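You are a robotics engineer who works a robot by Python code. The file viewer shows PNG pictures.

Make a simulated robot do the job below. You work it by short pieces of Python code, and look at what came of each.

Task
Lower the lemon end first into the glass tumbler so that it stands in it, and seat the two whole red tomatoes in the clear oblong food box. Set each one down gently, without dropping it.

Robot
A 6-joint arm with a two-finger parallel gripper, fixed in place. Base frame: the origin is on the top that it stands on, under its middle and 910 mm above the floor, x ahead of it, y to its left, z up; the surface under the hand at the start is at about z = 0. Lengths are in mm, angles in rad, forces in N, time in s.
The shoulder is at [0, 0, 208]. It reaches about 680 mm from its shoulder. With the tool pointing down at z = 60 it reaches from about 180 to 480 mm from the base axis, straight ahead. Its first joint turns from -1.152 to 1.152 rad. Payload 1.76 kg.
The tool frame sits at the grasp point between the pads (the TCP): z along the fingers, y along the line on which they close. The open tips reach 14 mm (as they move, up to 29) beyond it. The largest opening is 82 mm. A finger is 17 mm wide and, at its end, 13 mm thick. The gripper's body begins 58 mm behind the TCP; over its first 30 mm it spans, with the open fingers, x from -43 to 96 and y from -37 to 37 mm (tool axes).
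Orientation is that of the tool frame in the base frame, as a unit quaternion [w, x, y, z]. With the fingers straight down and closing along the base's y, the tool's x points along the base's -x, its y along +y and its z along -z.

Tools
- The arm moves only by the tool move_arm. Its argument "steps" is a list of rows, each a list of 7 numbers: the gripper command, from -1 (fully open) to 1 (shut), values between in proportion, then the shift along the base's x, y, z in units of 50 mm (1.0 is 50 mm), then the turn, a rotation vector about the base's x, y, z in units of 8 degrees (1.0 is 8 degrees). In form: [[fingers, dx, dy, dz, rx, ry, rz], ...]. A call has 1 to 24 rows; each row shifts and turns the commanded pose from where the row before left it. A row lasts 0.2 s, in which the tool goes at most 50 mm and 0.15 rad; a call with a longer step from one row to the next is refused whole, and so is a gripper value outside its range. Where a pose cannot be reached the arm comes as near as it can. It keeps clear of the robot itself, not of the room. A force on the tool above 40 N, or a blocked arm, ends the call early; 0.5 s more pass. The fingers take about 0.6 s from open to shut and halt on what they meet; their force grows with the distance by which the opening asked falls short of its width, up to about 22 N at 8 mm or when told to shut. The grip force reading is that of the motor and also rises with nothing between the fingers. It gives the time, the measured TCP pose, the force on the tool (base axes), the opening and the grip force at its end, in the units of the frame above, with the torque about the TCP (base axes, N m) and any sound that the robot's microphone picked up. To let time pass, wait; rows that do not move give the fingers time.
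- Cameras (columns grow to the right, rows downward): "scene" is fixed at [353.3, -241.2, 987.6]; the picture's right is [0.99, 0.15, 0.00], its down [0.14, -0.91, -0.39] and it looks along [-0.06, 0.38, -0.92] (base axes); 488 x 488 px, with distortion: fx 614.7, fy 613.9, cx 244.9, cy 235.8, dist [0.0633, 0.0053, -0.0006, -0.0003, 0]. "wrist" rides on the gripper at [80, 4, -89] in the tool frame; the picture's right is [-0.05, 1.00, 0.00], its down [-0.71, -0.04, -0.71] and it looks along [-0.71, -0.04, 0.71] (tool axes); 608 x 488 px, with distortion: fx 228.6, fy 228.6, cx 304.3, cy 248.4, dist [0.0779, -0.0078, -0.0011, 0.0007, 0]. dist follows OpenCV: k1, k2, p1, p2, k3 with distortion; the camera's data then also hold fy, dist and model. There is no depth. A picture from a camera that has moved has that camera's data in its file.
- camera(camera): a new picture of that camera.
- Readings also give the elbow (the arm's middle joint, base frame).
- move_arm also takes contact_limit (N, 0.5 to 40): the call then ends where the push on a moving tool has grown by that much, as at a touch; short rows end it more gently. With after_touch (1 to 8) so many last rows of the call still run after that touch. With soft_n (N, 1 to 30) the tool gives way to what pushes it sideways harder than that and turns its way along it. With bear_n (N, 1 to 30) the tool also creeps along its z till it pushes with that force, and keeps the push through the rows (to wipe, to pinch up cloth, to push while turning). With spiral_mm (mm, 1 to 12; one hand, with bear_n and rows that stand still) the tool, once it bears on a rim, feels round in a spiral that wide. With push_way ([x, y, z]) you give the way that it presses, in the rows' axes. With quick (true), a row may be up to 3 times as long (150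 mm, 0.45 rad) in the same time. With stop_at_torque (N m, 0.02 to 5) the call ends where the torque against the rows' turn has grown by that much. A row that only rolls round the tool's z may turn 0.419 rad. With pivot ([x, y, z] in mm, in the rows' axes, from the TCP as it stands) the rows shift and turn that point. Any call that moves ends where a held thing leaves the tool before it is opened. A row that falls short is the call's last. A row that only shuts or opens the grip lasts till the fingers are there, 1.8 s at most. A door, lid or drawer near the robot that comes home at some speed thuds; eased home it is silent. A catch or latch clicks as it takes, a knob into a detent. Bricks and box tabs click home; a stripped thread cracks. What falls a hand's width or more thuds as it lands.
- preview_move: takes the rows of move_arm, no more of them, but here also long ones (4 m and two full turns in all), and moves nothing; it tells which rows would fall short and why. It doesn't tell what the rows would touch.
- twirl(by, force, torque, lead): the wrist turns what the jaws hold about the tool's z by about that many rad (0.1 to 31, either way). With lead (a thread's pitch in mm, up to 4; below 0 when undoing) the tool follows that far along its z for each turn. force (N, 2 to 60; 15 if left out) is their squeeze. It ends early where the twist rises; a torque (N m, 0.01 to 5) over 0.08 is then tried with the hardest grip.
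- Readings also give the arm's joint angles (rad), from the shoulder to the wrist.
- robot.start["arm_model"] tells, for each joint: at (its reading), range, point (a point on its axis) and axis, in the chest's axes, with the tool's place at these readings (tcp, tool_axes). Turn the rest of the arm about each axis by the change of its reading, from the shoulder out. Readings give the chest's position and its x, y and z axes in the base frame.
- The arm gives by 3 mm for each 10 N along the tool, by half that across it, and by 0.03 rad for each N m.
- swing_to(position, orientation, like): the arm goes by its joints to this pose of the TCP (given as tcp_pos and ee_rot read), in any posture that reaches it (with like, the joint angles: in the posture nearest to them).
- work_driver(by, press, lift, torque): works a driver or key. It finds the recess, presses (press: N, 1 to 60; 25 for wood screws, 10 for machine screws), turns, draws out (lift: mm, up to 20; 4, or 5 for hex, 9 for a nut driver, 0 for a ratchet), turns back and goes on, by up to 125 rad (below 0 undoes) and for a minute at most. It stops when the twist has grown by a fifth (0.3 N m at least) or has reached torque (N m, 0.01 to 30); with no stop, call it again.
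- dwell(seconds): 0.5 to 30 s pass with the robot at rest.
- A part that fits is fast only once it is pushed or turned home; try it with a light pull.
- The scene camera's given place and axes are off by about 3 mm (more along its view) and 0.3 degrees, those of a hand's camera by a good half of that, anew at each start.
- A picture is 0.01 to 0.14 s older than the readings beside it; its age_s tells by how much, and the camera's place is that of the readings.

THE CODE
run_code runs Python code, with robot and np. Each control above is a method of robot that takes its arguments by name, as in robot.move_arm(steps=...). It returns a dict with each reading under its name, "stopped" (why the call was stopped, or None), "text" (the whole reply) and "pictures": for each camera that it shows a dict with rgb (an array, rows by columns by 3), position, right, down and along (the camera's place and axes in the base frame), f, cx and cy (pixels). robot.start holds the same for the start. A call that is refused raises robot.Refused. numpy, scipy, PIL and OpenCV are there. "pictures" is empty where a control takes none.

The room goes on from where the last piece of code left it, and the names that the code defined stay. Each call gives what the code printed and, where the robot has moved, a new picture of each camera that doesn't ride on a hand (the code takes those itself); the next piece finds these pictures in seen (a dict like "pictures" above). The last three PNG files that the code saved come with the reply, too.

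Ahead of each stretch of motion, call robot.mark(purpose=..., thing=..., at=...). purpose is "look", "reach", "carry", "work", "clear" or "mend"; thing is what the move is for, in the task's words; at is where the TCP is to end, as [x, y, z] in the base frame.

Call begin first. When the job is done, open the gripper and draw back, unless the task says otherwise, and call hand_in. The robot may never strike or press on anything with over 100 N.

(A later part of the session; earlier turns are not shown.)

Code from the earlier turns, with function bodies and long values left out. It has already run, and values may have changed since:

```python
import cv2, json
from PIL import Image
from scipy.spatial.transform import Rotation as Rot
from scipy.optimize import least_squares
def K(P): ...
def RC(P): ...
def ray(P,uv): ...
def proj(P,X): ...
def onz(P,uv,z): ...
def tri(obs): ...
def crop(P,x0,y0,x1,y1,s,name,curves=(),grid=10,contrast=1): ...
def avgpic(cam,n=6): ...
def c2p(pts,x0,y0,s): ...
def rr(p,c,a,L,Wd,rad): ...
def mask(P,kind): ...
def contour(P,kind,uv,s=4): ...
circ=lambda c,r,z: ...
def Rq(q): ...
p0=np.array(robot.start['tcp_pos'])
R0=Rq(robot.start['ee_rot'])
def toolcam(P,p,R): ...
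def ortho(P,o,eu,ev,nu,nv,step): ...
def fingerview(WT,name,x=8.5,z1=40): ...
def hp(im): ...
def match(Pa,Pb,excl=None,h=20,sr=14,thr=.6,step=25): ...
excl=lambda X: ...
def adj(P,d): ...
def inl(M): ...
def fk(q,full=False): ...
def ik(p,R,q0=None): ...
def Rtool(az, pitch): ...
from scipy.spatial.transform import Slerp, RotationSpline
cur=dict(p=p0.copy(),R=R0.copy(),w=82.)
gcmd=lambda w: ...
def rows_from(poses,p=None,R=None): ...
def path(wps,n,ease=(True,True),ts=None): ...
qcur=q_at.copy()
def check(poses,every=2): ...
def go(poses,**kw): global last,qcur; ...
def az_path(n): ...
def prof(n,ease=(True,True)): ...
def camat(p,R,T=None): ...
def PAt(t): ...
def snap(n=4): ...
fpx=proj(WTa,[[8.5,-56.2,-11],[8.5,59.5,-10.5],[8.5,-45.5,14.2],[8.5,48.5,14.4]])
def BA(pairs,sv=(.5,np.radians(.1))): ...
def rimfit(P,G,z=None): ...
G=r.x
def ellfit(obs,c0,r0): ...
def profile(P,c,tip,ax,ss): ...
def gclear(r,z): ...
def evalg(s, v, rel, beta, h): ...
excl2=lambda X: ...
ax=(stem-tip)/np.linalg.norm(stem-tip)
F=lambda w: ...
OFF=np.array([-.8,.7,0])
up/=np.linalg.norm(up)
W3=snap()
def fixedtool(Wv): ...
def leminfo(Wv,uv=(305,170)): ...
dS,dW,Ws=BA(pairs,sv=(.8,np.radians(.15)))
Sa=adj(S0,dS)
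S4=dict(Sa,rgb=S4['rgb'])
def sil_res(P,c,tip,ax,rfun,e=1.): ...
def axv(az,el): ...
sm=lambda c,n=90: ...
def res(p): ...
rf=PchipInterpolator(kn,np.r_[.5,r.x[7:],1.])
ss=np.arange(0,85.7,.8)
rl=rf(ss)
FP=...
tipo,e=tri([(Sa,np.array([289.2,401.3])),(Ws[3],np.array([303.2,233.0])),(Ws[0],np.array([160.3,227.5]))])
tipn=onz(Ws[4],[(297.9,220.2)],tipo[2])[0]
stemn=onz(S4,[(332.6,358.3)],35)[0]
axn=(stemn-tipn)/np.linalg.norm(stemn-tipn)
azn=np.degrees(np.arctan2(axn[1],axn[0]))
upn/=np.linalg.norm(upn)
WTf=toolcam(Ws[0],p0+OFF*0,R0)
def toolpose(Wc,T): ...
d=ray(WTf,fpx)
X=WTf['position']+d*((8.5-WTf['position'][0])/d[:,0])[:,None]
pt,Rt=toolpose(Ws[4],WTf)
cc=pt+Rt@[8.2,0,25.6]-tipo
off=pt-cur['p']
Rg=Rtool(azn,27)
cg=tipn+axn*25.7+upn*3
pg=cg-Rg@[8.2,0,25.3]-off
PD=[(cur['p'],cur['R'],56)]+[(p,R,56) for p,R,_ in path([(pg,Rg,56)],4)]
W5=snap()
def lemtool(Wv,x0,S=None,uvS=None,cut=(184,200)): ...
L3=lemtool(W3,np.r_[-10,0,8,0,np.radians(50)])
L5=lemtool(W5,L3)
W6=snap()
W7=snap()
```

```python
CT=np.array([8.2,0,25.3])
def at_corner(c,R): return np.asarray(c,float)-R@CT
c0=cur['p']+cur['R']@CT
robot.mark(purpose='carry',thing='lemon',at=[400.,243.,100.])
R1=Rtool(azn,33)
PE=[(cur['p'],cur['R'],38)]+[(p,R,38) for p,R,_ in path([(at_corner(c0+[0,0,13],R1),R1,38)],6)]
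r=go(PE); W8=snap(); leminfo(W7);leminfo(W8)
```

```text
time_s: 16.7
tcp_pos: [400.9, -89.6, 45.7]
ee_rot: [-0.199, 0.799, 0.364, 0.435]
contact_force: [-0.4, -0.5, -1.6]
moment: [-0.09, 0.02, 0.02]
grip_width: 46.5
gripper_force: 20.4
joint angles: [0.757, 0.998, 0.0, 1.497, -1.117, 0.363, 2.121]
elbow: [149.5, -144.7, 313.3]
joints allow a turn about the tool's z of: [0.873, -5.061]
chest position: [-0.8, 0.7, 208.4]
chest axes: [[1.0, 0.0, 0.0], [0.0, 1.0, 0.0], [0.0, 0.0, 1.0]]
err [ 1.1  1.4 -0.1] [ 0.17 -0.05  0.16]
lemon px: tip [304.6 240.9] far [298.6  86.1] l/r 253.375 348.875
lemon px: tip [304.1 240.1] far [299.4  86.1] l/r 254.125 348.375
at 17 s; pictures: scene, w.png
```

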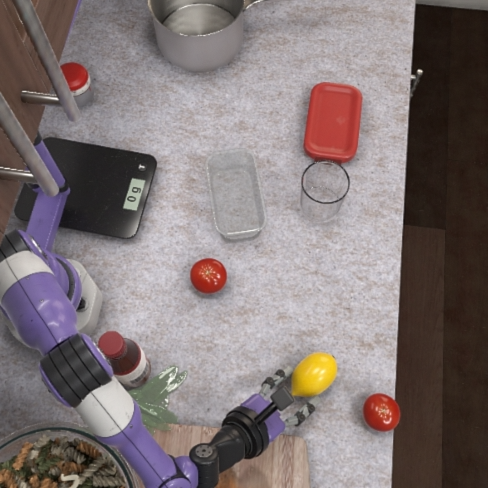

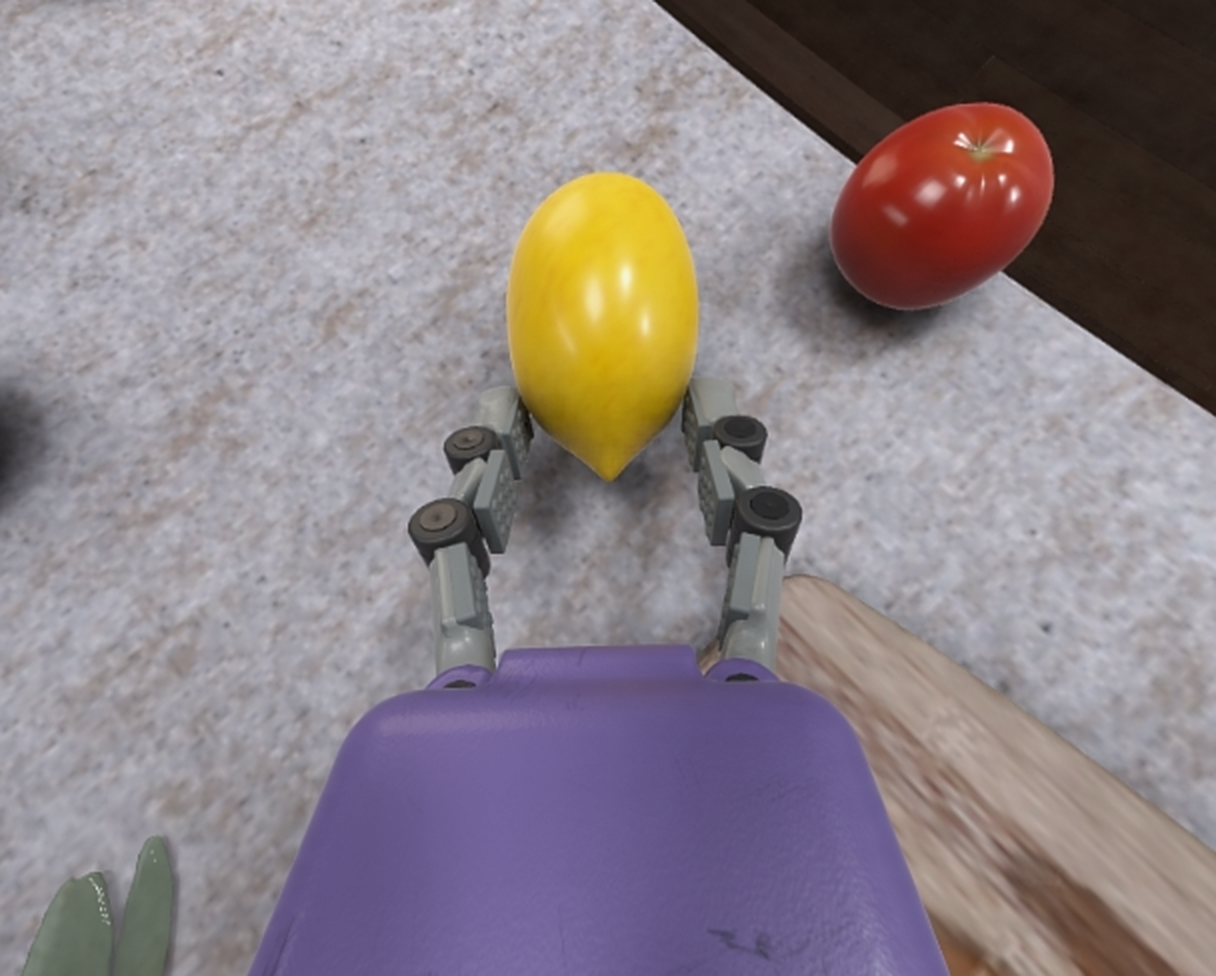

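```python
def evalh(s,v,rel,beta,h,w):
    b=np.radians(beta);g=np.radians(rel-beta)
    A=np.array([np.sin(b),-np.cos(b)]);V=np.array([np.cos(b),np.sin(b)])
    Z=np.array([-np.sin(g),-np.cos(g)]);X=np.array([np.cos(g),-np.sin(g)])
    L=np.r_[(ss[:,None]-s)*A+(rl[:,None]-v)*V,(ss[:,None]-s)*A+(-rl[:,None]-v)*V]
    c=np.array([h,10.3-L[:,1].min()]); L=L+c
    tt=np.arange(-1.7,17,.5); FQ=np.r_[np.c_[tt,np.interp(tt,FP[:8,0],FP[:8,1])],FP[8:]]; xs=np.linspace(0,16.7,9)
    F=np.array([c-Z*t-X*x for t,y in FQ for x in xs]);Y=np.repeat(FQ[:,1],len(xs))+w/2
    ds=np.arange(30,-.1,-.25); drop=next((d for d in ds if gclear(np.hypot(F[:,0],Y),F[:,1]+d).min()<0),0)
    return drop,gclear(np.abs(L[:,0]),L[:,1]).min(),c[1]
for beta in (0,5,10,15,20):
    for h in (-4,-2,0,2,4,6):
        print(beta,h,[evalh(27,3,40,beta,h,w)[0].item() if evalh(27,3,40,beta,h,w)[0] else 0 for w in (46.3,47.3,47.8,48.3,48.8)],np.round(evalh(27,3,40,beta,h,46)[1:],1))
for az in (120,140,160,180,200,211):
    R=Rtool(az,120); p=at_corner([G[0],G[1],165],R); q,e=ik(p,R,np.array([-.6,.6,1.5,0,.8,1.])); q2,e2=ik(p-[0,0,92],R,q); print(az,np.round(q,2),round(e,1),np.round(q2,2),round(e2,1),np.round(fk(q,True)[2][2:5]).tolist())
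```

```text
0 -4 [11.0, 12.0, 12.75, 13.75, 14.25] [-0.5 68.9]
0 -2 [9.25, 10.5, 11.25, 11.75, 12.75] [ 1.5 68.9]
0 0 [8.25, 8.75, 9.25, 10.25, 11.25] [ 3.5 68.9]
0 2 [8.0, 9.0, 10.0, 11.25, 13.25] [ 5.5 68.9]
0 4 [9.75, 11.75, 13.5, 15.25, 17.5] [ 5.5 68.9]
0 6 [12.75, 15.5, 17.25, 18.25, 19.0] [ 3.5 68.9]
5 -4 [12.5, 13.25, 13.75, 14.5, 15.25] [ 1.3 69. ]
5 -2 [11.0, 11.75, 12.25, 13.0, 13.75] [ 3.3 69. ]
5 0 [9.25, 10.5, 11.0, 11.75, 12.25] [ 5.3 69. ]
5 2 [7.0, 7.75, 9.75, 10.0, 11.75] [ 5.4 69. ]
5 4 [7.5, 9.5, 10.75, 13.5, 16.75] [ 3.4 69. ]
5 6 [10.5, 14.0, 16.0, 17.5, 18.75] [ 1.4 69. ]
10 -4 [14.0, 14.75, 15.25, 15.75, 16.25] [ 2.9 68.7]
10 -2 [13.0, 13.75, 14.0, 14.5, 15.0] [ 4.9 68.7]
10 0 [11.5, 12.5, 12.75, 13.25, 14.0] [ 5.2 68.7]
10 2 [6.5, 11.25, 11.75, 12.25, 12.75] [ 3.2 68.7]
10 4 [6.5, 7.25, 8.75, 12.0, 15.75] [ 1.2 68.7]
10 6 [8.5, 11.75, 14.75, 17.25, 18.75] [-0.8 68.7]
15 -4 [16.25, 16.75, 17.0, 17.5, 17.75] [ 4.  67.9]
15 -2 [15.25, 15.75, 16.0, 16.5, 16.75] [ 4.8 67.9]
15 0 [14.25, 14.75, 15.25, 15.5, 15.75] [ 2.8 67.9]
15 2 [12.25, 13.75, 14.25, 14.5, 14.75] [ 0.8 67.9]
15 4 [6.75, 10.5, 13.0, 13.5, 15.25] [-1.2 67.9]
15 6 [6.75, 9.75, 13.5, 17.5, 19.25] [-3.2 67.9]
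20 -4 [18.75, 19.25, 19.25, 19.5, 19.75] [ 4.4 66.7]
20 -2 [18.0, 18.5, 18.75, 18.75, 19.0] [ 2.4 66.7]
20 0 [17.25, 17.75, 18.0, 18.0, 18.25] [ 0.4 66.7]
20 2 [15.75, 16.75, 17.0, 17.25, 17.5] [-1.6 66.7]
20 4 [8.75, 15.25, 15.75, 16.25, 16.75] [-3.6 66.7]
20 6 [7.25, 9.5, 13.25, 17.25, 20.0] [-5.6 66.7]
120 [-0.87  0.98  0.6   1.42  1.04  0.43] 61.6 [-0.86  1.17  0.57  1.27  1.05  0.63] 40.7 [[132.0, 157.0, 317.0], [260.0, 308.0, 341.0], [304.0, 281.0, 341.0]]
140 [-0.87  0.97  0.57  1.36  1.02  0.17] 32.8 [-0.86  1.18  0.53  1.23  1.01  0.36] 12.0 [[131.0, 157.0, 318.0], [258.0, 308.0, 347.0], [304.0, 284.0, 347.0]]
160 [-0.85  0.95  0.57  1.24  1.06 -0.06] 4.9 [-0.82  0.89  1.07  0.73  0.81  0.53] 0.0 [[133.0, 152.0, 322.0], [263.0, 299.0, 356.0], [311.0, 279.0, 357.0]]
180 [-0.75  0.62  1.14  0.58  0.89  0.21] 0.0 [-0.73  0.72  1.36  0.42  0.61  0.41] 0.0 [[113.0, 105.0, 381.0], [259.0, 241.0, 368.0], [309.0, 249.0, 359.0]]
200 [-0.62  0.51  1.32  0.2   0.8   0.1 ] 0.0 [-0.62  0.64  1.5   0.15  0.5   0.16] 0.0 [[109.0, 78.0, 398.0], [269.0, 194.0, 372.0], [315.0, 214.0, 359.0]]
211 [-0.55  0.49  1.34  0.    0.79  0.  ] 0.0 [-0.55  0.62  1.52  0.    0.48  0.  ] 0.0 [[112.0, 68.0, 400.0], [281.0, 171.0, 373.0], [323.0, 196.0, 359.0]]
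at 17 s; pictures: none, as the robot has not moved
```

```python
rel=np.radians(40.5); LA=np.array([np.sin(rel),0,np.cos(rel)]); LV=np.array([np.cos(rel),0,-np.sin(rel)]); Ltip=CT-27*LA-3*LV; LC=Ltip+47*LA
ph=np.linspace(0,2*np.pi,24,endpoint=False)
def lemon_pts(Ltip,LA):
    LV=np.cross([0,1,0],LA); LV/=np.linalg.norm(LV); LY=np.cross(LA,LV)
    return np.array([Ltip+s*LA+r_*(np.cos(t)*LV+np.sin(t)*LY) for s,r_ in zip(ss[1::2],rl[1::2]) for t in ph])
LP=lemon_pts(Ltip,LA)
GP=np.array([[x,y,z] for x in(-9,9) for y,z in((36,27),(-36,27),(41,2),(-41,2),(41,-25),(-41,-25))]+[[x,y,z] for x in(-22,22) for y in(-37,37) for z in(-58,-100)]+[[x,y,z] for x in(-44,96) for y in(-18,18) for z in(-70,-110)])
def jpath(q0,q1,us,posf,w,tf=None):
    out=[]
    for t in us:
        p,R=fk(q0+(q1-q0)*(t if tf is None else tf(t))); R=Rot.from_matrix(R).as_matrix(); out.append((posf(t,p,R),R,w(t) if callable(w) else w))
    return out
Rm=Rtool(168,122); cA=cur['p']+cur['R']@LC; cB=np.array([420,45,50.]); lowA=(LP@cur['R'].T+cur['p'])[:,2].min(); print(cA,lowA)
q0,_=ik(cur['p'],cur['R'],qcur); qm,e=ik(cB-Rm@LC,Rm,np.array([-.1,.6,1.5,0,.8,.3])); print(qm,e)
def posf(t,p,R):
    p=cA+(cB-cA)*t-R@LC; p[2]=lowA+(13-lowA)*t-(LP@R.T)[:,2].min(); return p
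PF=jpath(q0,qm,prof(24),posf,38); check(PF)
for p,R,w in PF[::2]: print(np.round((GP@R.T+p)[:,2].min()),np.round(R@LA,2),np.round(R[2,1],2))
print(robot.preview_move(steps=rows_from(PF))['text'])
```

```text
[429.97620419 -56.40035844  38.55678706] 9.977400976765836
[-0.25335834  0.42944365  1.86977411  0.25213109  0.32262311  0.31879406] 2.325494367046514e-12
max step 8.403861374637184 0.11701287999920792
0 [400. -90.  46.] [ 0.75  0.98  1.51 -1.1   0.37  2.1 ] 0.0 [[150, -140, 316], [252, -236, 173], [294, -212, 154]] cam [390. -98. 171.]
2 [402. -85.  49.] [ 0.71  0.93  1.54 -1.03  0.39  1.99] 0.0 [[151, -130, 327], [259, -224, 188], [300, -201, 167]] cam [387. -80. 173.]
4 [405. -76.  55.] [ 0.65  0.84  1.59 -0.92  0.41  1.82] 0.0 [[150, -113, 344], [269, -203, 211], [310, -182, 187]] cam [381. -52. 175.]
6 [407. -66.  61.] [ 0.57  0.76  1.63 -0.81  0.43  1.65] 0.0 [[148, -95, 359], [278, -178, 232], [318, -160, 206]] cam [373. -25. 174.]
8 [410. -55.  67.] [ 0.49  0.68  1.67 -0.68  0.45  1.47] 0.0 [[145, -77, 372], [285, -151, 251], [325, -135, 223]] cam [363.  -1. 170.]
10 [413. -42.  74.] [ 0.39  0.61  1.71 -0.56  0.46  1.29] 0.0 [[141, -58, 383], [290, -121, 267], [331, -108, 237]] cam [352.  20. 163.]
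12 [415. -29.  80.] [ 0.29  0.55  1.74 -0.42  0.45  1.11] 0.0 [[135, -41, 392], [293, -89, 280], [333, -79, 249]] cam [340.  37. 155.]
14 [416. -14.  85.] [ 0.19  0.5   1.77 -0.28  0.44  0.93] 0.0 [[130, -24, 399], [294, -55, 290], [334, -48, 258]] cam [328.  51. 146.]
16 [417.   1.  90.] [ 0.07  0.46  1.81 -0.14  0.42  0.76] 0.0 [[124, -9, 404], [292, -21, 296], [331, -17, 263]] cam [317.  60. 136.]
18 [416.  18.  94.] [-0.05  0.43  1.83  0.01  0.39  0.59] 0.0 [[119, 5, 407], [287, 13, 299], [327, 14, 266]] cam [307.  67. 127.]
20 [415.  34.  97.] [-0.16  0.42  1.85  0.15  0.36  0.43] 0.0 [[116, 19, 408], [280, 46, 299], [320, 45, 265]] cam [298.  70. 120.]
22 [414.  44.  97.] [-0.24  0.42  1.87  0.24  0.33  0.34] 0.0 [[114, 28, 408], [275, 67, 296], [314, 64, 263]] cam [293.  72. 115.]
23 [414.  46.  97.] [-0.25  0.43  1.87  0.25  0.33  0.32] 0.0 [[114, 30, 408], [274, 71, 295], [313, 68, 262]] cam [293.  72. 114.]
23.0 [0.64 0.76 0.12] 0.02
22.0 [0.58 0.81 0.05] 0.12
21.0 [ 0.48  0.88 -0.07] 0.26
22.0 [ 0.37  0.91 -0.21] 0.37
26.0 [ 0.25  0.9  -0.35] 0.45
31.0 [ 0.14  0.86 -0.49] 0.49
38.0 [ 0.04  0.78 -0.62] 0.49
44.0 [-0.04  0.66 -0.75] 0.45
50.0 [-0.1   0.52 -0.85] 0.37
57.0 [-0.14  0.35 -0.93] 0.25
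65.0 [-0.15  0.17 -0.97] 0.12
69.0 [-0.15  0.05 -0.99] 0.02
every row is in reach
at 17 s; pictures: scene
```

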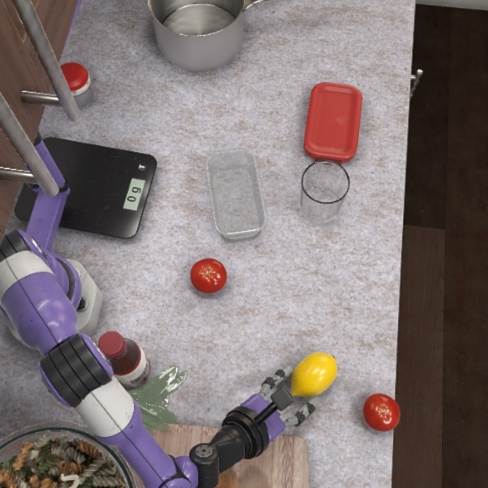

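```python
r=go(PF); W9=snap(); leminfo(W8);leminfo(W9);
```

```text
time_s: 21.8
tcp_pos: [413.1, 47.2, 96.9]
ee_rot: [0.275, 0.102, 0.956, -0.029]
contact_force: [0.6, 0.1, -1.6]
moment: [0.0, 0.01, 0.01]
grip_width: 46.5
gripper_force: 19.7
joint angles: [-0.258, 0.426, 0.0, 1.873, 0.258, 0.326, 0.323]
elbow: [115.3, 28.8, 409.1]
joints allow a turn about the tool's z of: [2.618, -3.316]
chest position: [-0.8, 0.7, 208.4]
chest axes: [[1.0, 0.0, 0.0], [0.0, 1.0, 0.0], [0.0, 0.0, 1.0]]
err [-0.6  0.9 -0.4] [ 0.02 -0.1  -0.17]
lemon px: tip [304.1 240.1] far [299.4  86.1] l/r 254.125 348.375
lemon px: tip [304.6 239.6] far [302.1  87.1] l/r 255.375 347.125
at 22 s; pictures: scene, w.png
```

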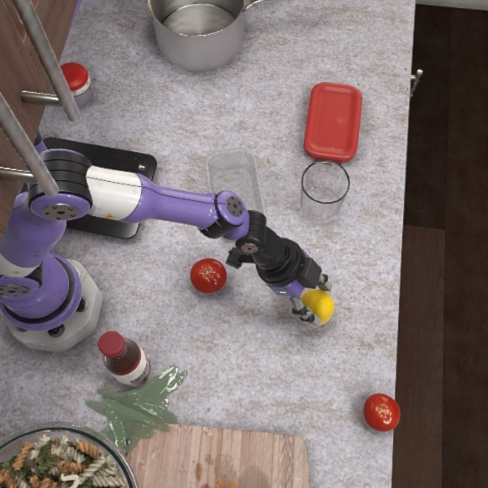

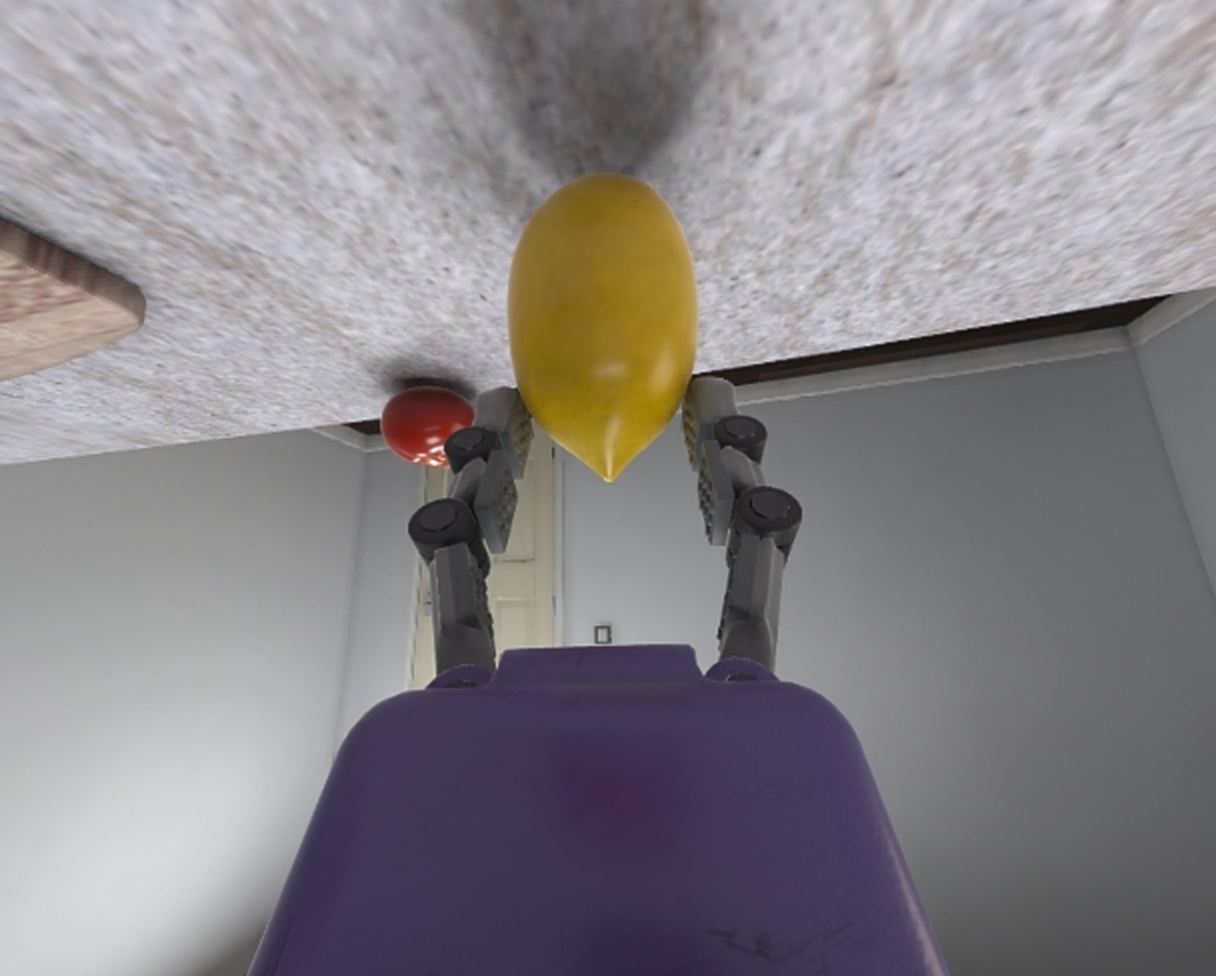

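```python
cams=[Sa]+Ws[:2]; rims=[rimfit(P,G) for P in cams]
r=least_squares(lambda p:np.concatenate([np.linalg.norm(onz(P,u[0],p[2])[:,:2]-p[:2],axis=1)-p[3] for P,u in zip(cams,rims)]),G); G=r.x; print(G,np.std(r.fun))
azg=195; Rf=Rtool(azg,124.5); ug=np.array([np.cos(np.radians(azg)),np.sin(np.radians(azg)),0])
cgl=np.r_[G[:2],0]+2.5*ug-OFF
pA=at_corner(cgl+[0,0,160],Rf)
def bez(ctrl,R0_,R1_,n,w,ease=(True,True)):
    from math import comb
    ctrl=np.array(ctrl,float);k=len(ctrl)-1;sl=Slerp([0,1],Rot.from_matrix([R0_,R1_]))
    return [(np.array([comb(k,i)*t**i*(1-t)**(k-i) for i in range(k+1)])@ctrl,sl(t).as_matrix(),w(t) if callable(w) else w) for t in prof(n,ease)]
PG=bez([cur['p'],cur['p']+[0,40,85],pA+[0,-70,30],pA],cur['R'],Rf,14,38); check(PG)
for p,R,w in PG:
    X=LP@R.T+p; rho=np.linalg.norm(X[:,:2]-G[:2],axis=1); print(round(np.hypot(np.clip(rho-40,0,None),np.clip(X[:,2]-91,0,None)).min()),end=' ')
pv=robot.preview_move(steps=rows_from(PG))['text']; print(pv)
if 'every row' in pv:
    robot.mark(purpose='carry',thing='lemon',at=[float(x) for x in at_corner(cgl+[0,0,75],Rf)])
    r=go(PG); W10=snap(); leminfo(W10)
```

```text
[411.23505311 249.18700308  90.7441253   38.79050967] 0.5989317728866362
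max step 23.518878362135894 0.04301975270186017
0 [414.  49. 103.] [-0.26  0.41  1.86  0.25  0.34  0.31] 0.0 [[111, 29, 410], [273, 72, 300], [313, 69, 268]] cam [292.  74. 120.]
2 [413.  65. 129.] [-0.29  0.35  1.83  0.25  0.42  0.27] 0.0 [[99, 30, 416], [267, 81, 322], [310, 80, 293]] cam [290.  83. 145.]
4 [411.  97. 162.] [-0.37  0.3   1.76  0.26  0.53  0.23] 0.0 [[86, 33, 421], [260, 100, 349], [306, 103, 326]] cam [287. 105. 178.]
6 [408. 135. 185.] [-0.45  0.3   1.68  0.28  0.61  0.2 ] 0.0 [[82, 40, 421], [254, 124, 367], [302, 132, 347]] cam [284. 132. 199.]
8 [405. 175. 195.] [-0.54  0.33  1.59  0.3   0.66  0.18] 0.0 [[84, 51, 418], [251, 152, 374], [298, 163, 357]] cam [282. 161. 209.]
10 [403. 216. 194.] [-0.62  0.4   1.5   0.3   0.67  0.17] 0.0 [[91, 65, 411], [249, 180, 371], [296, 195, 355]] cam [281. 192. 207.]
12 [402. 241. 187.] [-0.67  0.45  1.45  0.29  0.66  0.17] 0.0 [[96, 76, 405], [250, 197, 364], [296, 214, 348]] cam [282. 210. 199.]
13 [402. 246. 185.] [-0.67  0.46  1.44  0.29  0.65  0.17] 0.0 [[98, 78, 403], [250, 200, 362], [296, 217, 346]] cam [282. 214. 197.]
133 127 117 102 86 71 57 44 33 24 19 16 12 10 every row is in reach
time_s: 25.0
tcp_pos: [403.8, 246.9, 183.8]
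ee_rot: [0.295, -0.126, 0.946, 0.038]
contact_force: [-0.2, -0.7, -1.5]
moment: [-0.01, -0.01, 0.01]
grip_width: 46.5
gripper_force: 20.1
joint angles: [-0.675, 0.469, 0.0, 1.438, 0.293, 0.651, 0.166]
elbow: [99.9, 79.4, 403.7]
joints allow a turn about the tool's z of: [2.793, -3.142]
chest position: [-0.8, 0.7, 208.4]
chest axes: [[1.0, 0.0, 0.0], [0.0, 1.0, 0.0], [0.0, 0.0, 1.0]]
err [ 1.5  1.  -1.7] [-0.1  -0.15  0.13]
lemon px: tip [304.1 239.9] far [301.9  88.4] l/r 251.375 349.625
at 25 s; pictures: scene, w.png
```

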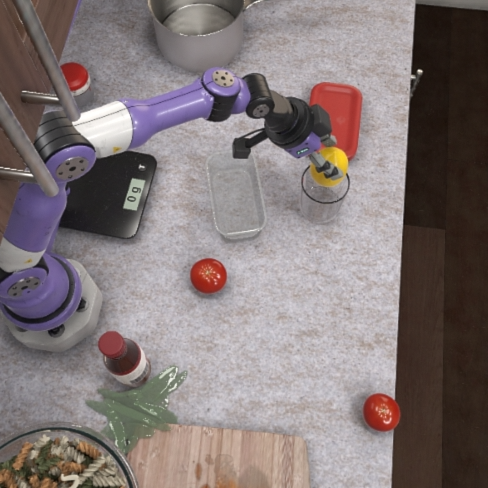

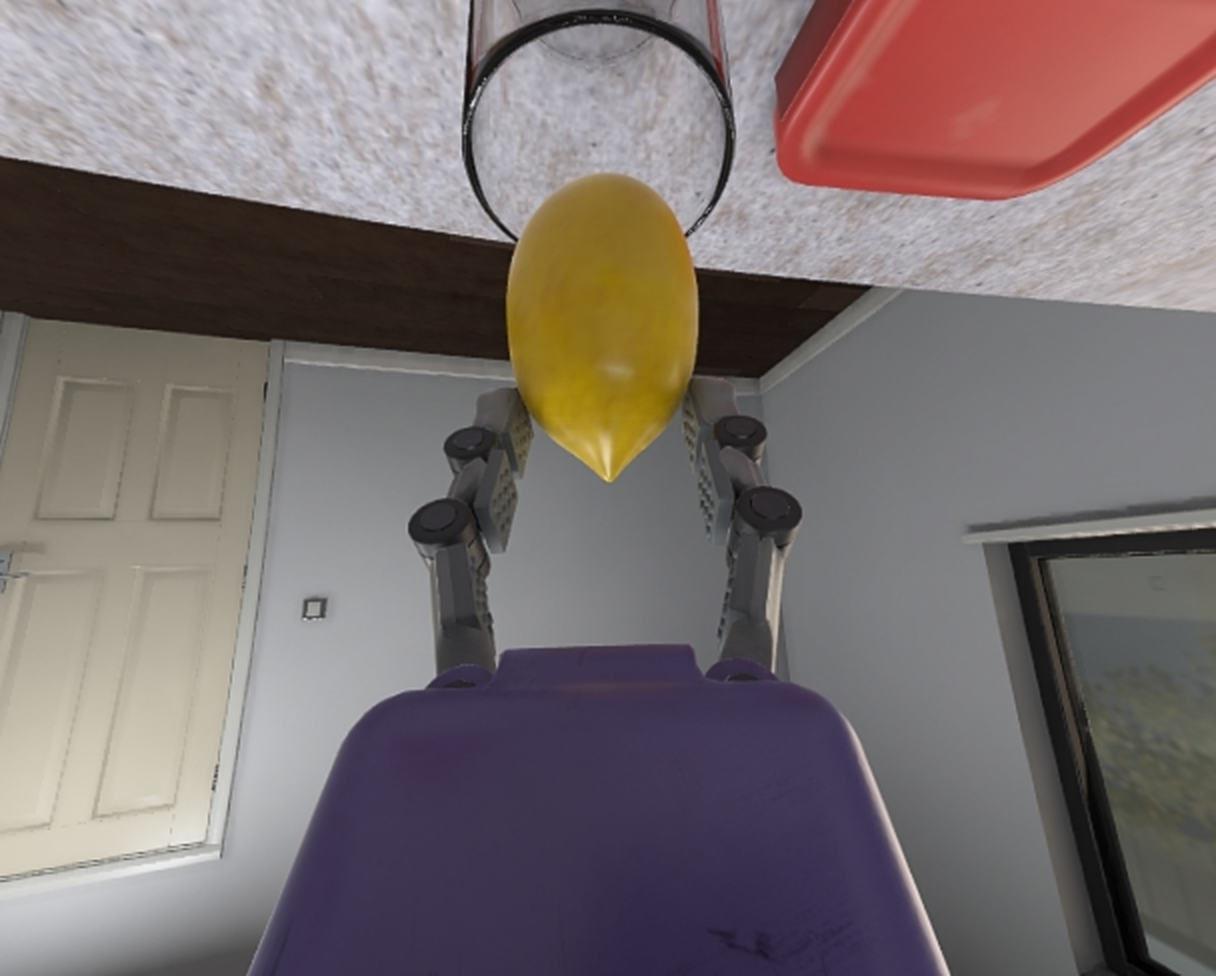

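```python
def worldcam(Wv,p=None,R=None):
    return camat(Wv['tcp'] if p is None else p,Wv['R'] if R is None else R,fixedtool(Wv))
def glassrel(P,G0,fixz=None):
    g=np.array(G0,float)
    for _ in range(3):
        u,wd=rimfit(P,g)
        f=lambda p:np.r_[np.linalg.norm(onz(P,u,p[2])[:,:2]-p[:2],axis=1)-p[3],(p[3]-38.7)*5 if fixz is None else (p[2]-fixz)*50]
        r=least_squares(f,g,loss='soft_l1',f_scale=.3); g=r.x
    return g,wd,len(u),np.std(r.fun)
Pw=adj(W10,dW); pt,Rt=toolpose(Pw,WTf); print('tool by cam - cmd',pt-cur['p'],'reading-cmd',W10['tcp']-cur['p'],np.degrees(Rot.from_matrix(Rt@cur['R'].T).as_rotvec()))
for fz in (None,90.5):
    g,wd,n_,e=glassrel(Pw,G,fz); c=pt+Rt@CT; vg=np.cross([0,0,1],ug)
    print(np.round(g,1),wd,n_,e,'corner h,lat,z',np.round([(c-np.r_[g[:3]])@ug,(c-np.r_[g[:3]])@vg,c[2]-g[2]],1))
S10=dict(Sa,rgb=avgpic('scene',4)['rgb'])
mk=np.array([[x,sg*y,z] for sg in(1,-1) for x in(8.5,-8.5) for z,y in [(22,35.7),(2,39.9)]]+[Ltip])
crop(S10,295,135,360,230,12,'b.png',curves=[proj(Sa,mk@Rt.T+pt),proj(Sa,circ(G,G[3],G[2]))],grid=0)
im=ortho(Pw,[g[0]-50,g[1]-50,g[2]],[0,1,0],[1,0,0],1000,1000,.1).copy()
for rr_ in (375,400): cv2.circle(im,(500,500),rr_,(0,255,0),1)
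Image.fromarray(im).save('a.png')
```

```text
tool by cam - cmd [ 0.34377054 -0.44882115 -3.19051151] reading-cmd [ 1.49398658  1.01988525 -1.69492371] [-0.09945114  0.04080858 -0.21666108]
[411.4 247.9  89.   38.7] 2.6 39 0.5220755821675201 corner h,lat,z [ 1.5  0.2 67.8]
[409.9 247.6  90.5  38.2] 2.6 39 0.5164477461778885 corner h,lat,z [ 0.   0.3 66.3]
at 25 s; pictures: b.png, a.png
```

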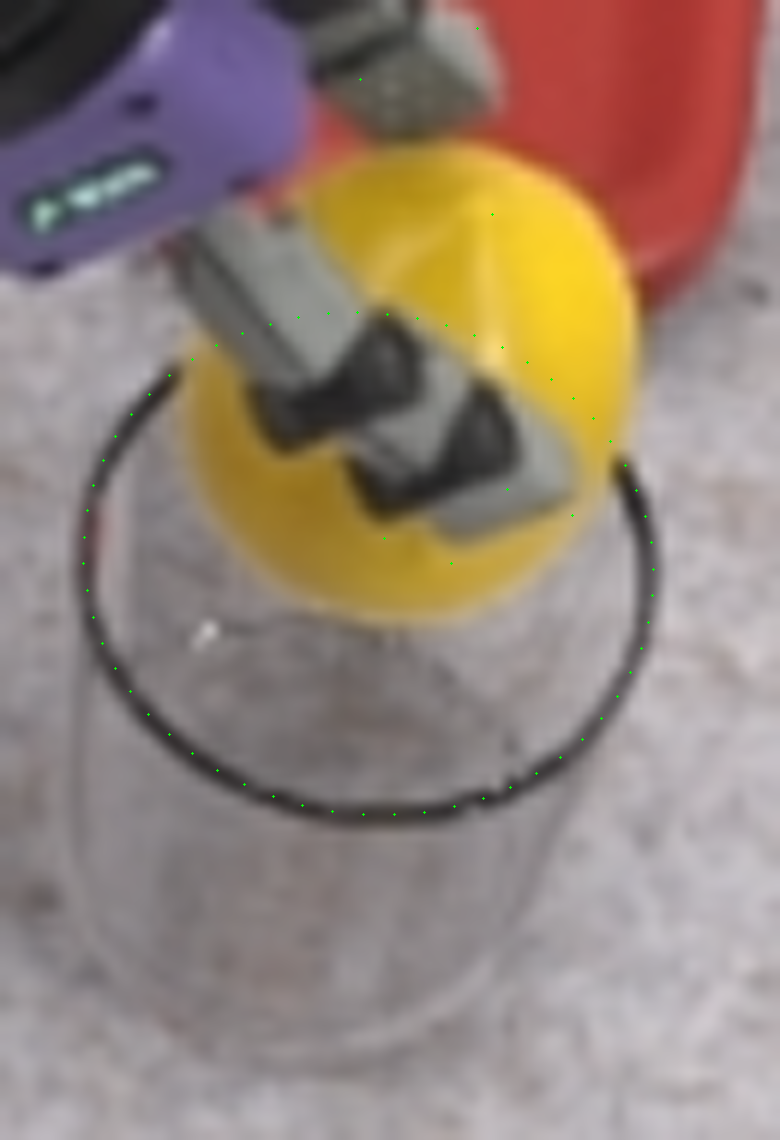

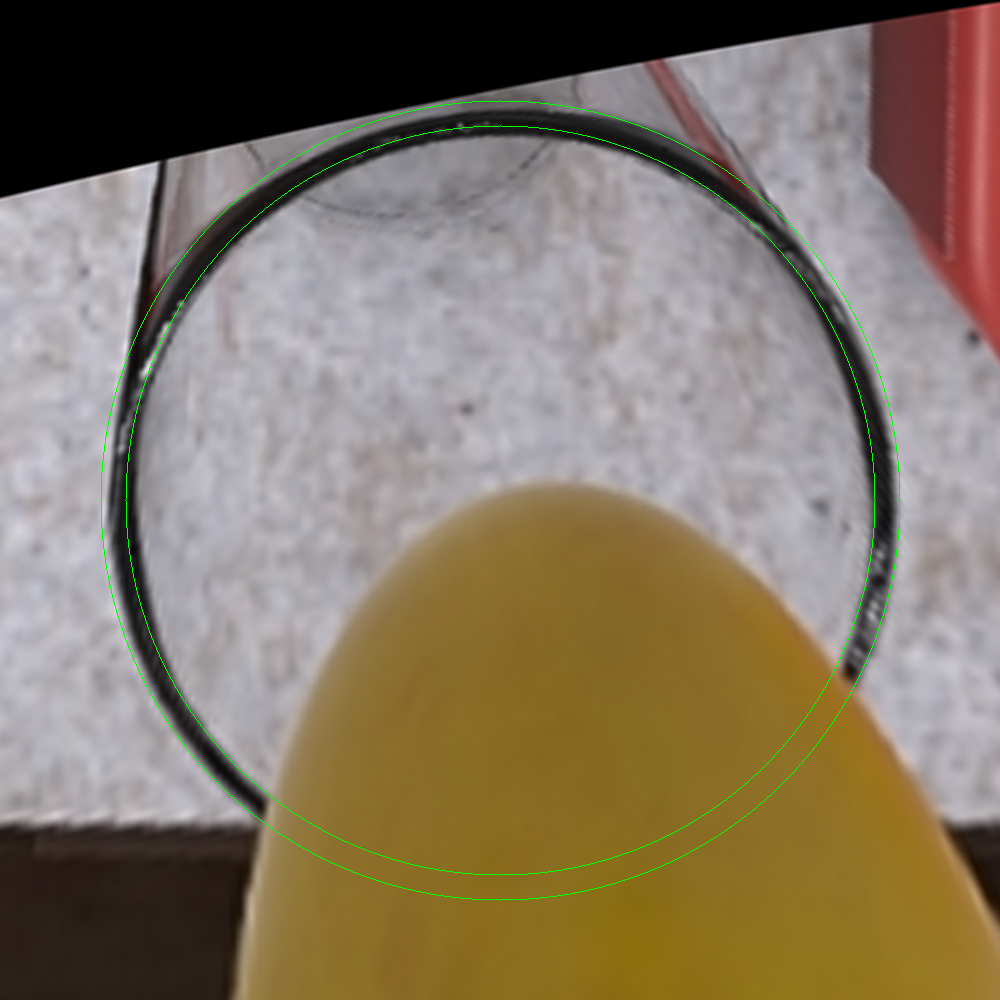

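```python
PH=path([(cur['p']+0.7*ug+[0,0,-63],Rf,38)],9)
r=go(PH); W11=snap(); leminfo(W11)
def relinfo(Wv):
    Pw=worldcam(Wv,Wv['tcp']+OFF); g,wd,n_,e=glassrel(Pw,G); c=Wv['tcp']+OFF+Wv['R']@CT
    print(np.round(g,1),wd,n_,e,'corner h,lat,z',np.round([(c-g[:3])@ug,(c-g[:3])@vg,c[2]-g[2]],1), 'by G',np.round([(c-G[:3])@ug,(c-G[:3])@vg,c[2]-G[2]],1)); return Pw,g
Pw=worldcam(W11,W11['tcp']+OFF)
crop(Pw,200,40,410,260,5,'a.png',curves=[proj(Pw,circ(G,G[3],G[2])),proj(Pw,circ(G,32.3,10.6))],grid=20)
Pw,g=relinfo(W11)
```

```text
time_s: 27.1
tcp_pos: [402.5, 246.5, 120.4]
ee_rot: [0.295, -0.126, 0.946, 0.038]
contact_force: [-0.7, 0.5, -0.7]
moment: [-0.02, 0.0, -0.03]
grip_width: 46.5
gripper_force: 20.3
joint angles: [-0.67, 0.56, 0.0, 1.564, 0.253, 0.442, 0.232]
elbow: [109.1, 87.5, 391.2]
joints allow a turn about the tool's z of: [2.618, -3.142]
chest position: [-0.8, 0.7, 208.4]
chest axes: [[1.0, 0.0, 0.0], [0.0, 1.0, 0.0], [0.0, 0.0, 1.0]]
err [ 0.9  0.8 -2.1] [-0.1  -0.15  0.13]
lemon px: tip [303.9 239.9] far [302.9  85.4] l/r 252.875 346.875
[410.2 249.2  90.5  38.7] 2.8000000000000003 11 0.7013614175752457 corner h,lat,z [ 1.1 -0.2  4.4] by G [ 2.1 -0.5  4.2]
at 27 s; pictures: scene, w.png, a.png
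```

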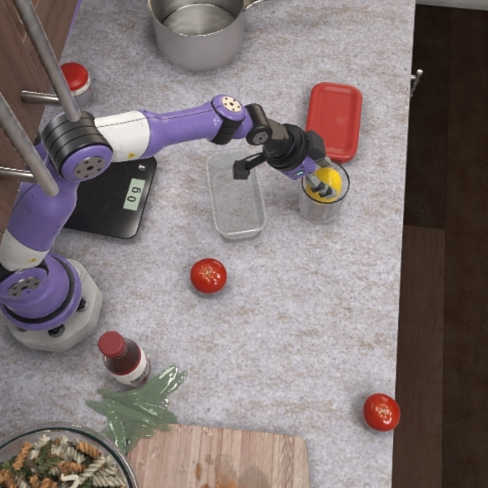

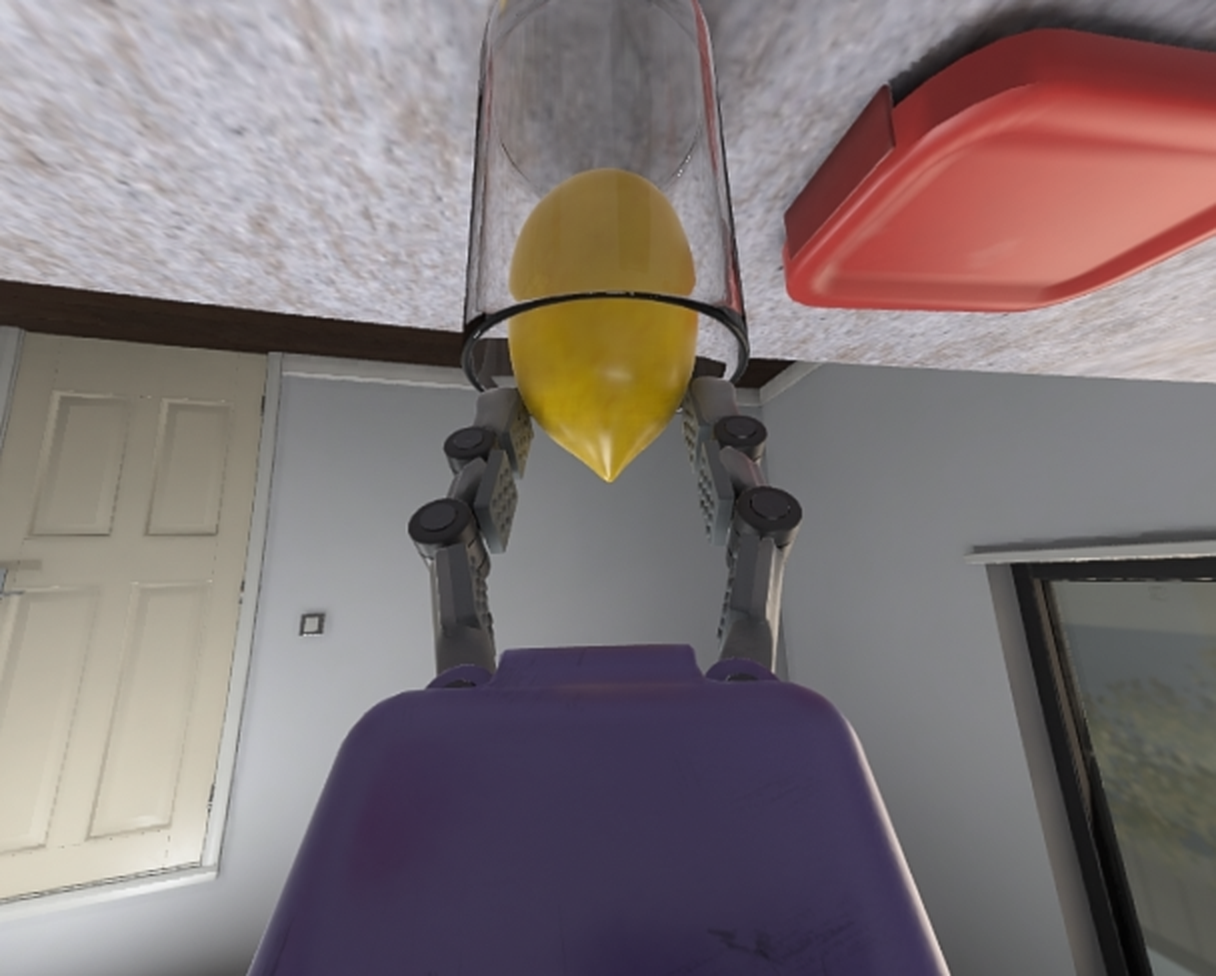

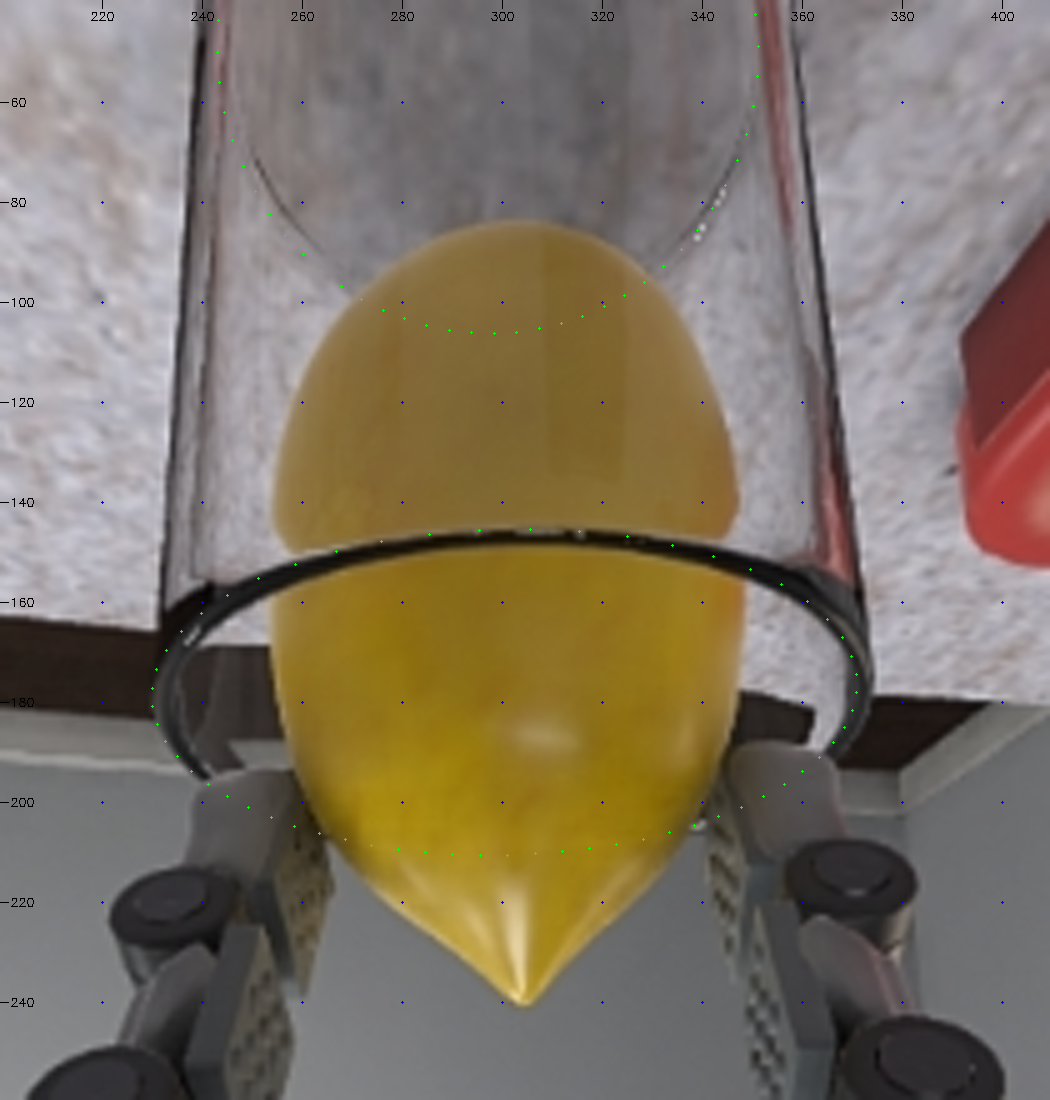

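```python
u=c2p([(161,690),(187,632),(250,580),(340,553),(440,541),(530,536),(620,540),(700,553),(780,580),(835,618),(862,680),(848,735),(180,752)],200,40,5)
def rimfit_px(P,u,g0):
    t=np.linspace(0,2*np.pi,2000)
    def f(p):
        c=proj(P,np.c_[p[0]+38.7*np.cos(t),p[1]+38.7*np.sin(t),np.full_like(t,p[2])]).astype(np.float32)
        return np.array([cv2.pointPolygonTest(c.reshape(-1,1,2),(float(a),float(b)),True) for a,b in u])
    r=least_squares(f,g0[:3],diff_step=1e-4); return r.x,np.std(r.fun)
g,e=rimfit_px(Pw,u,G); c=W11['tcp']+OFF+W11['R']@CT; hh,lat,zz=(c-g)@ug,(c-g)@vg,c[2]-g[2]; print(g,e,hh,lat,zz)
dh=float(np.clip(2.3-hh,-1,1)); dl=float(np.clip(-lat,-.5,.5))
pS=cur['p']+dh*ug+dl*vg
zs=np.cumsum([2,3,3,3,2,2,1.5,1.5,1,1,1,1,1,1,1,1])
r=go([(pS-[0,0,z],Rf,38) for z in zs],contact_limit=2.5); W12=snap(); leminfo(W12)
Pw=worldcam(W12,W12['tcp']+OFF); print('corner',W12['tcp']+OFF+W12['R']@CT,'lemon low',(LP@W12['R'].T+W12['tcp'])[:,2].min())
crop(Pw,200,20,410,260,5,'a.png',curves=[proj(Pw,circ(g,G[3],g[2])),proj(Pw,circ(g,32.3,10.6))],grid=20)
```

```text
[410.72701226 249.77411294  91.19974205] 0.6767979221407204 1.759707690970591 0.19508769256148312 3.721385965215319
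time_s: 29.1
tcp_pos: [401.5, 248.0, 107.4]
ee_rot: [0.295, -0.126, 0.946, 0.038]
contact_force: [0.8, 0.9, -1.4]
moment: [-0.01, 0.02, -0.01]
grip_width: 46.5
gripper_force: 20.2
joint angles: [-0.67, 0.583, 0.0, 1.585, 0.25, 0.4, 0.243]
elbow: [115.1, 93.3, 385.2]
joints allow a turn about the tool's z of: [2.618, -3.142]
chest position: [-0.8, 0.7, 208.4]
chest axes: [[1.0, 0.0, 0.0], [0.0, 1.0, 0.0], [0.0, 0.0, 1.0]]
stopped in row 7: the force on the tool changed by as much as was asked; the commanded pose now lies on the row's line, as far along as the tool got
err [ 0.4  2.3 10.9] [-0.1  -0.15  0.13]
lemon px: tip [304.1 239.9] far [302.4  85.1] l/r 255.125 346.625
corner [408.07775756 250.63022684  81.92112801] lemon low 23.219822136359383
at 29 s; pictures: scene, w.png, a.png
```

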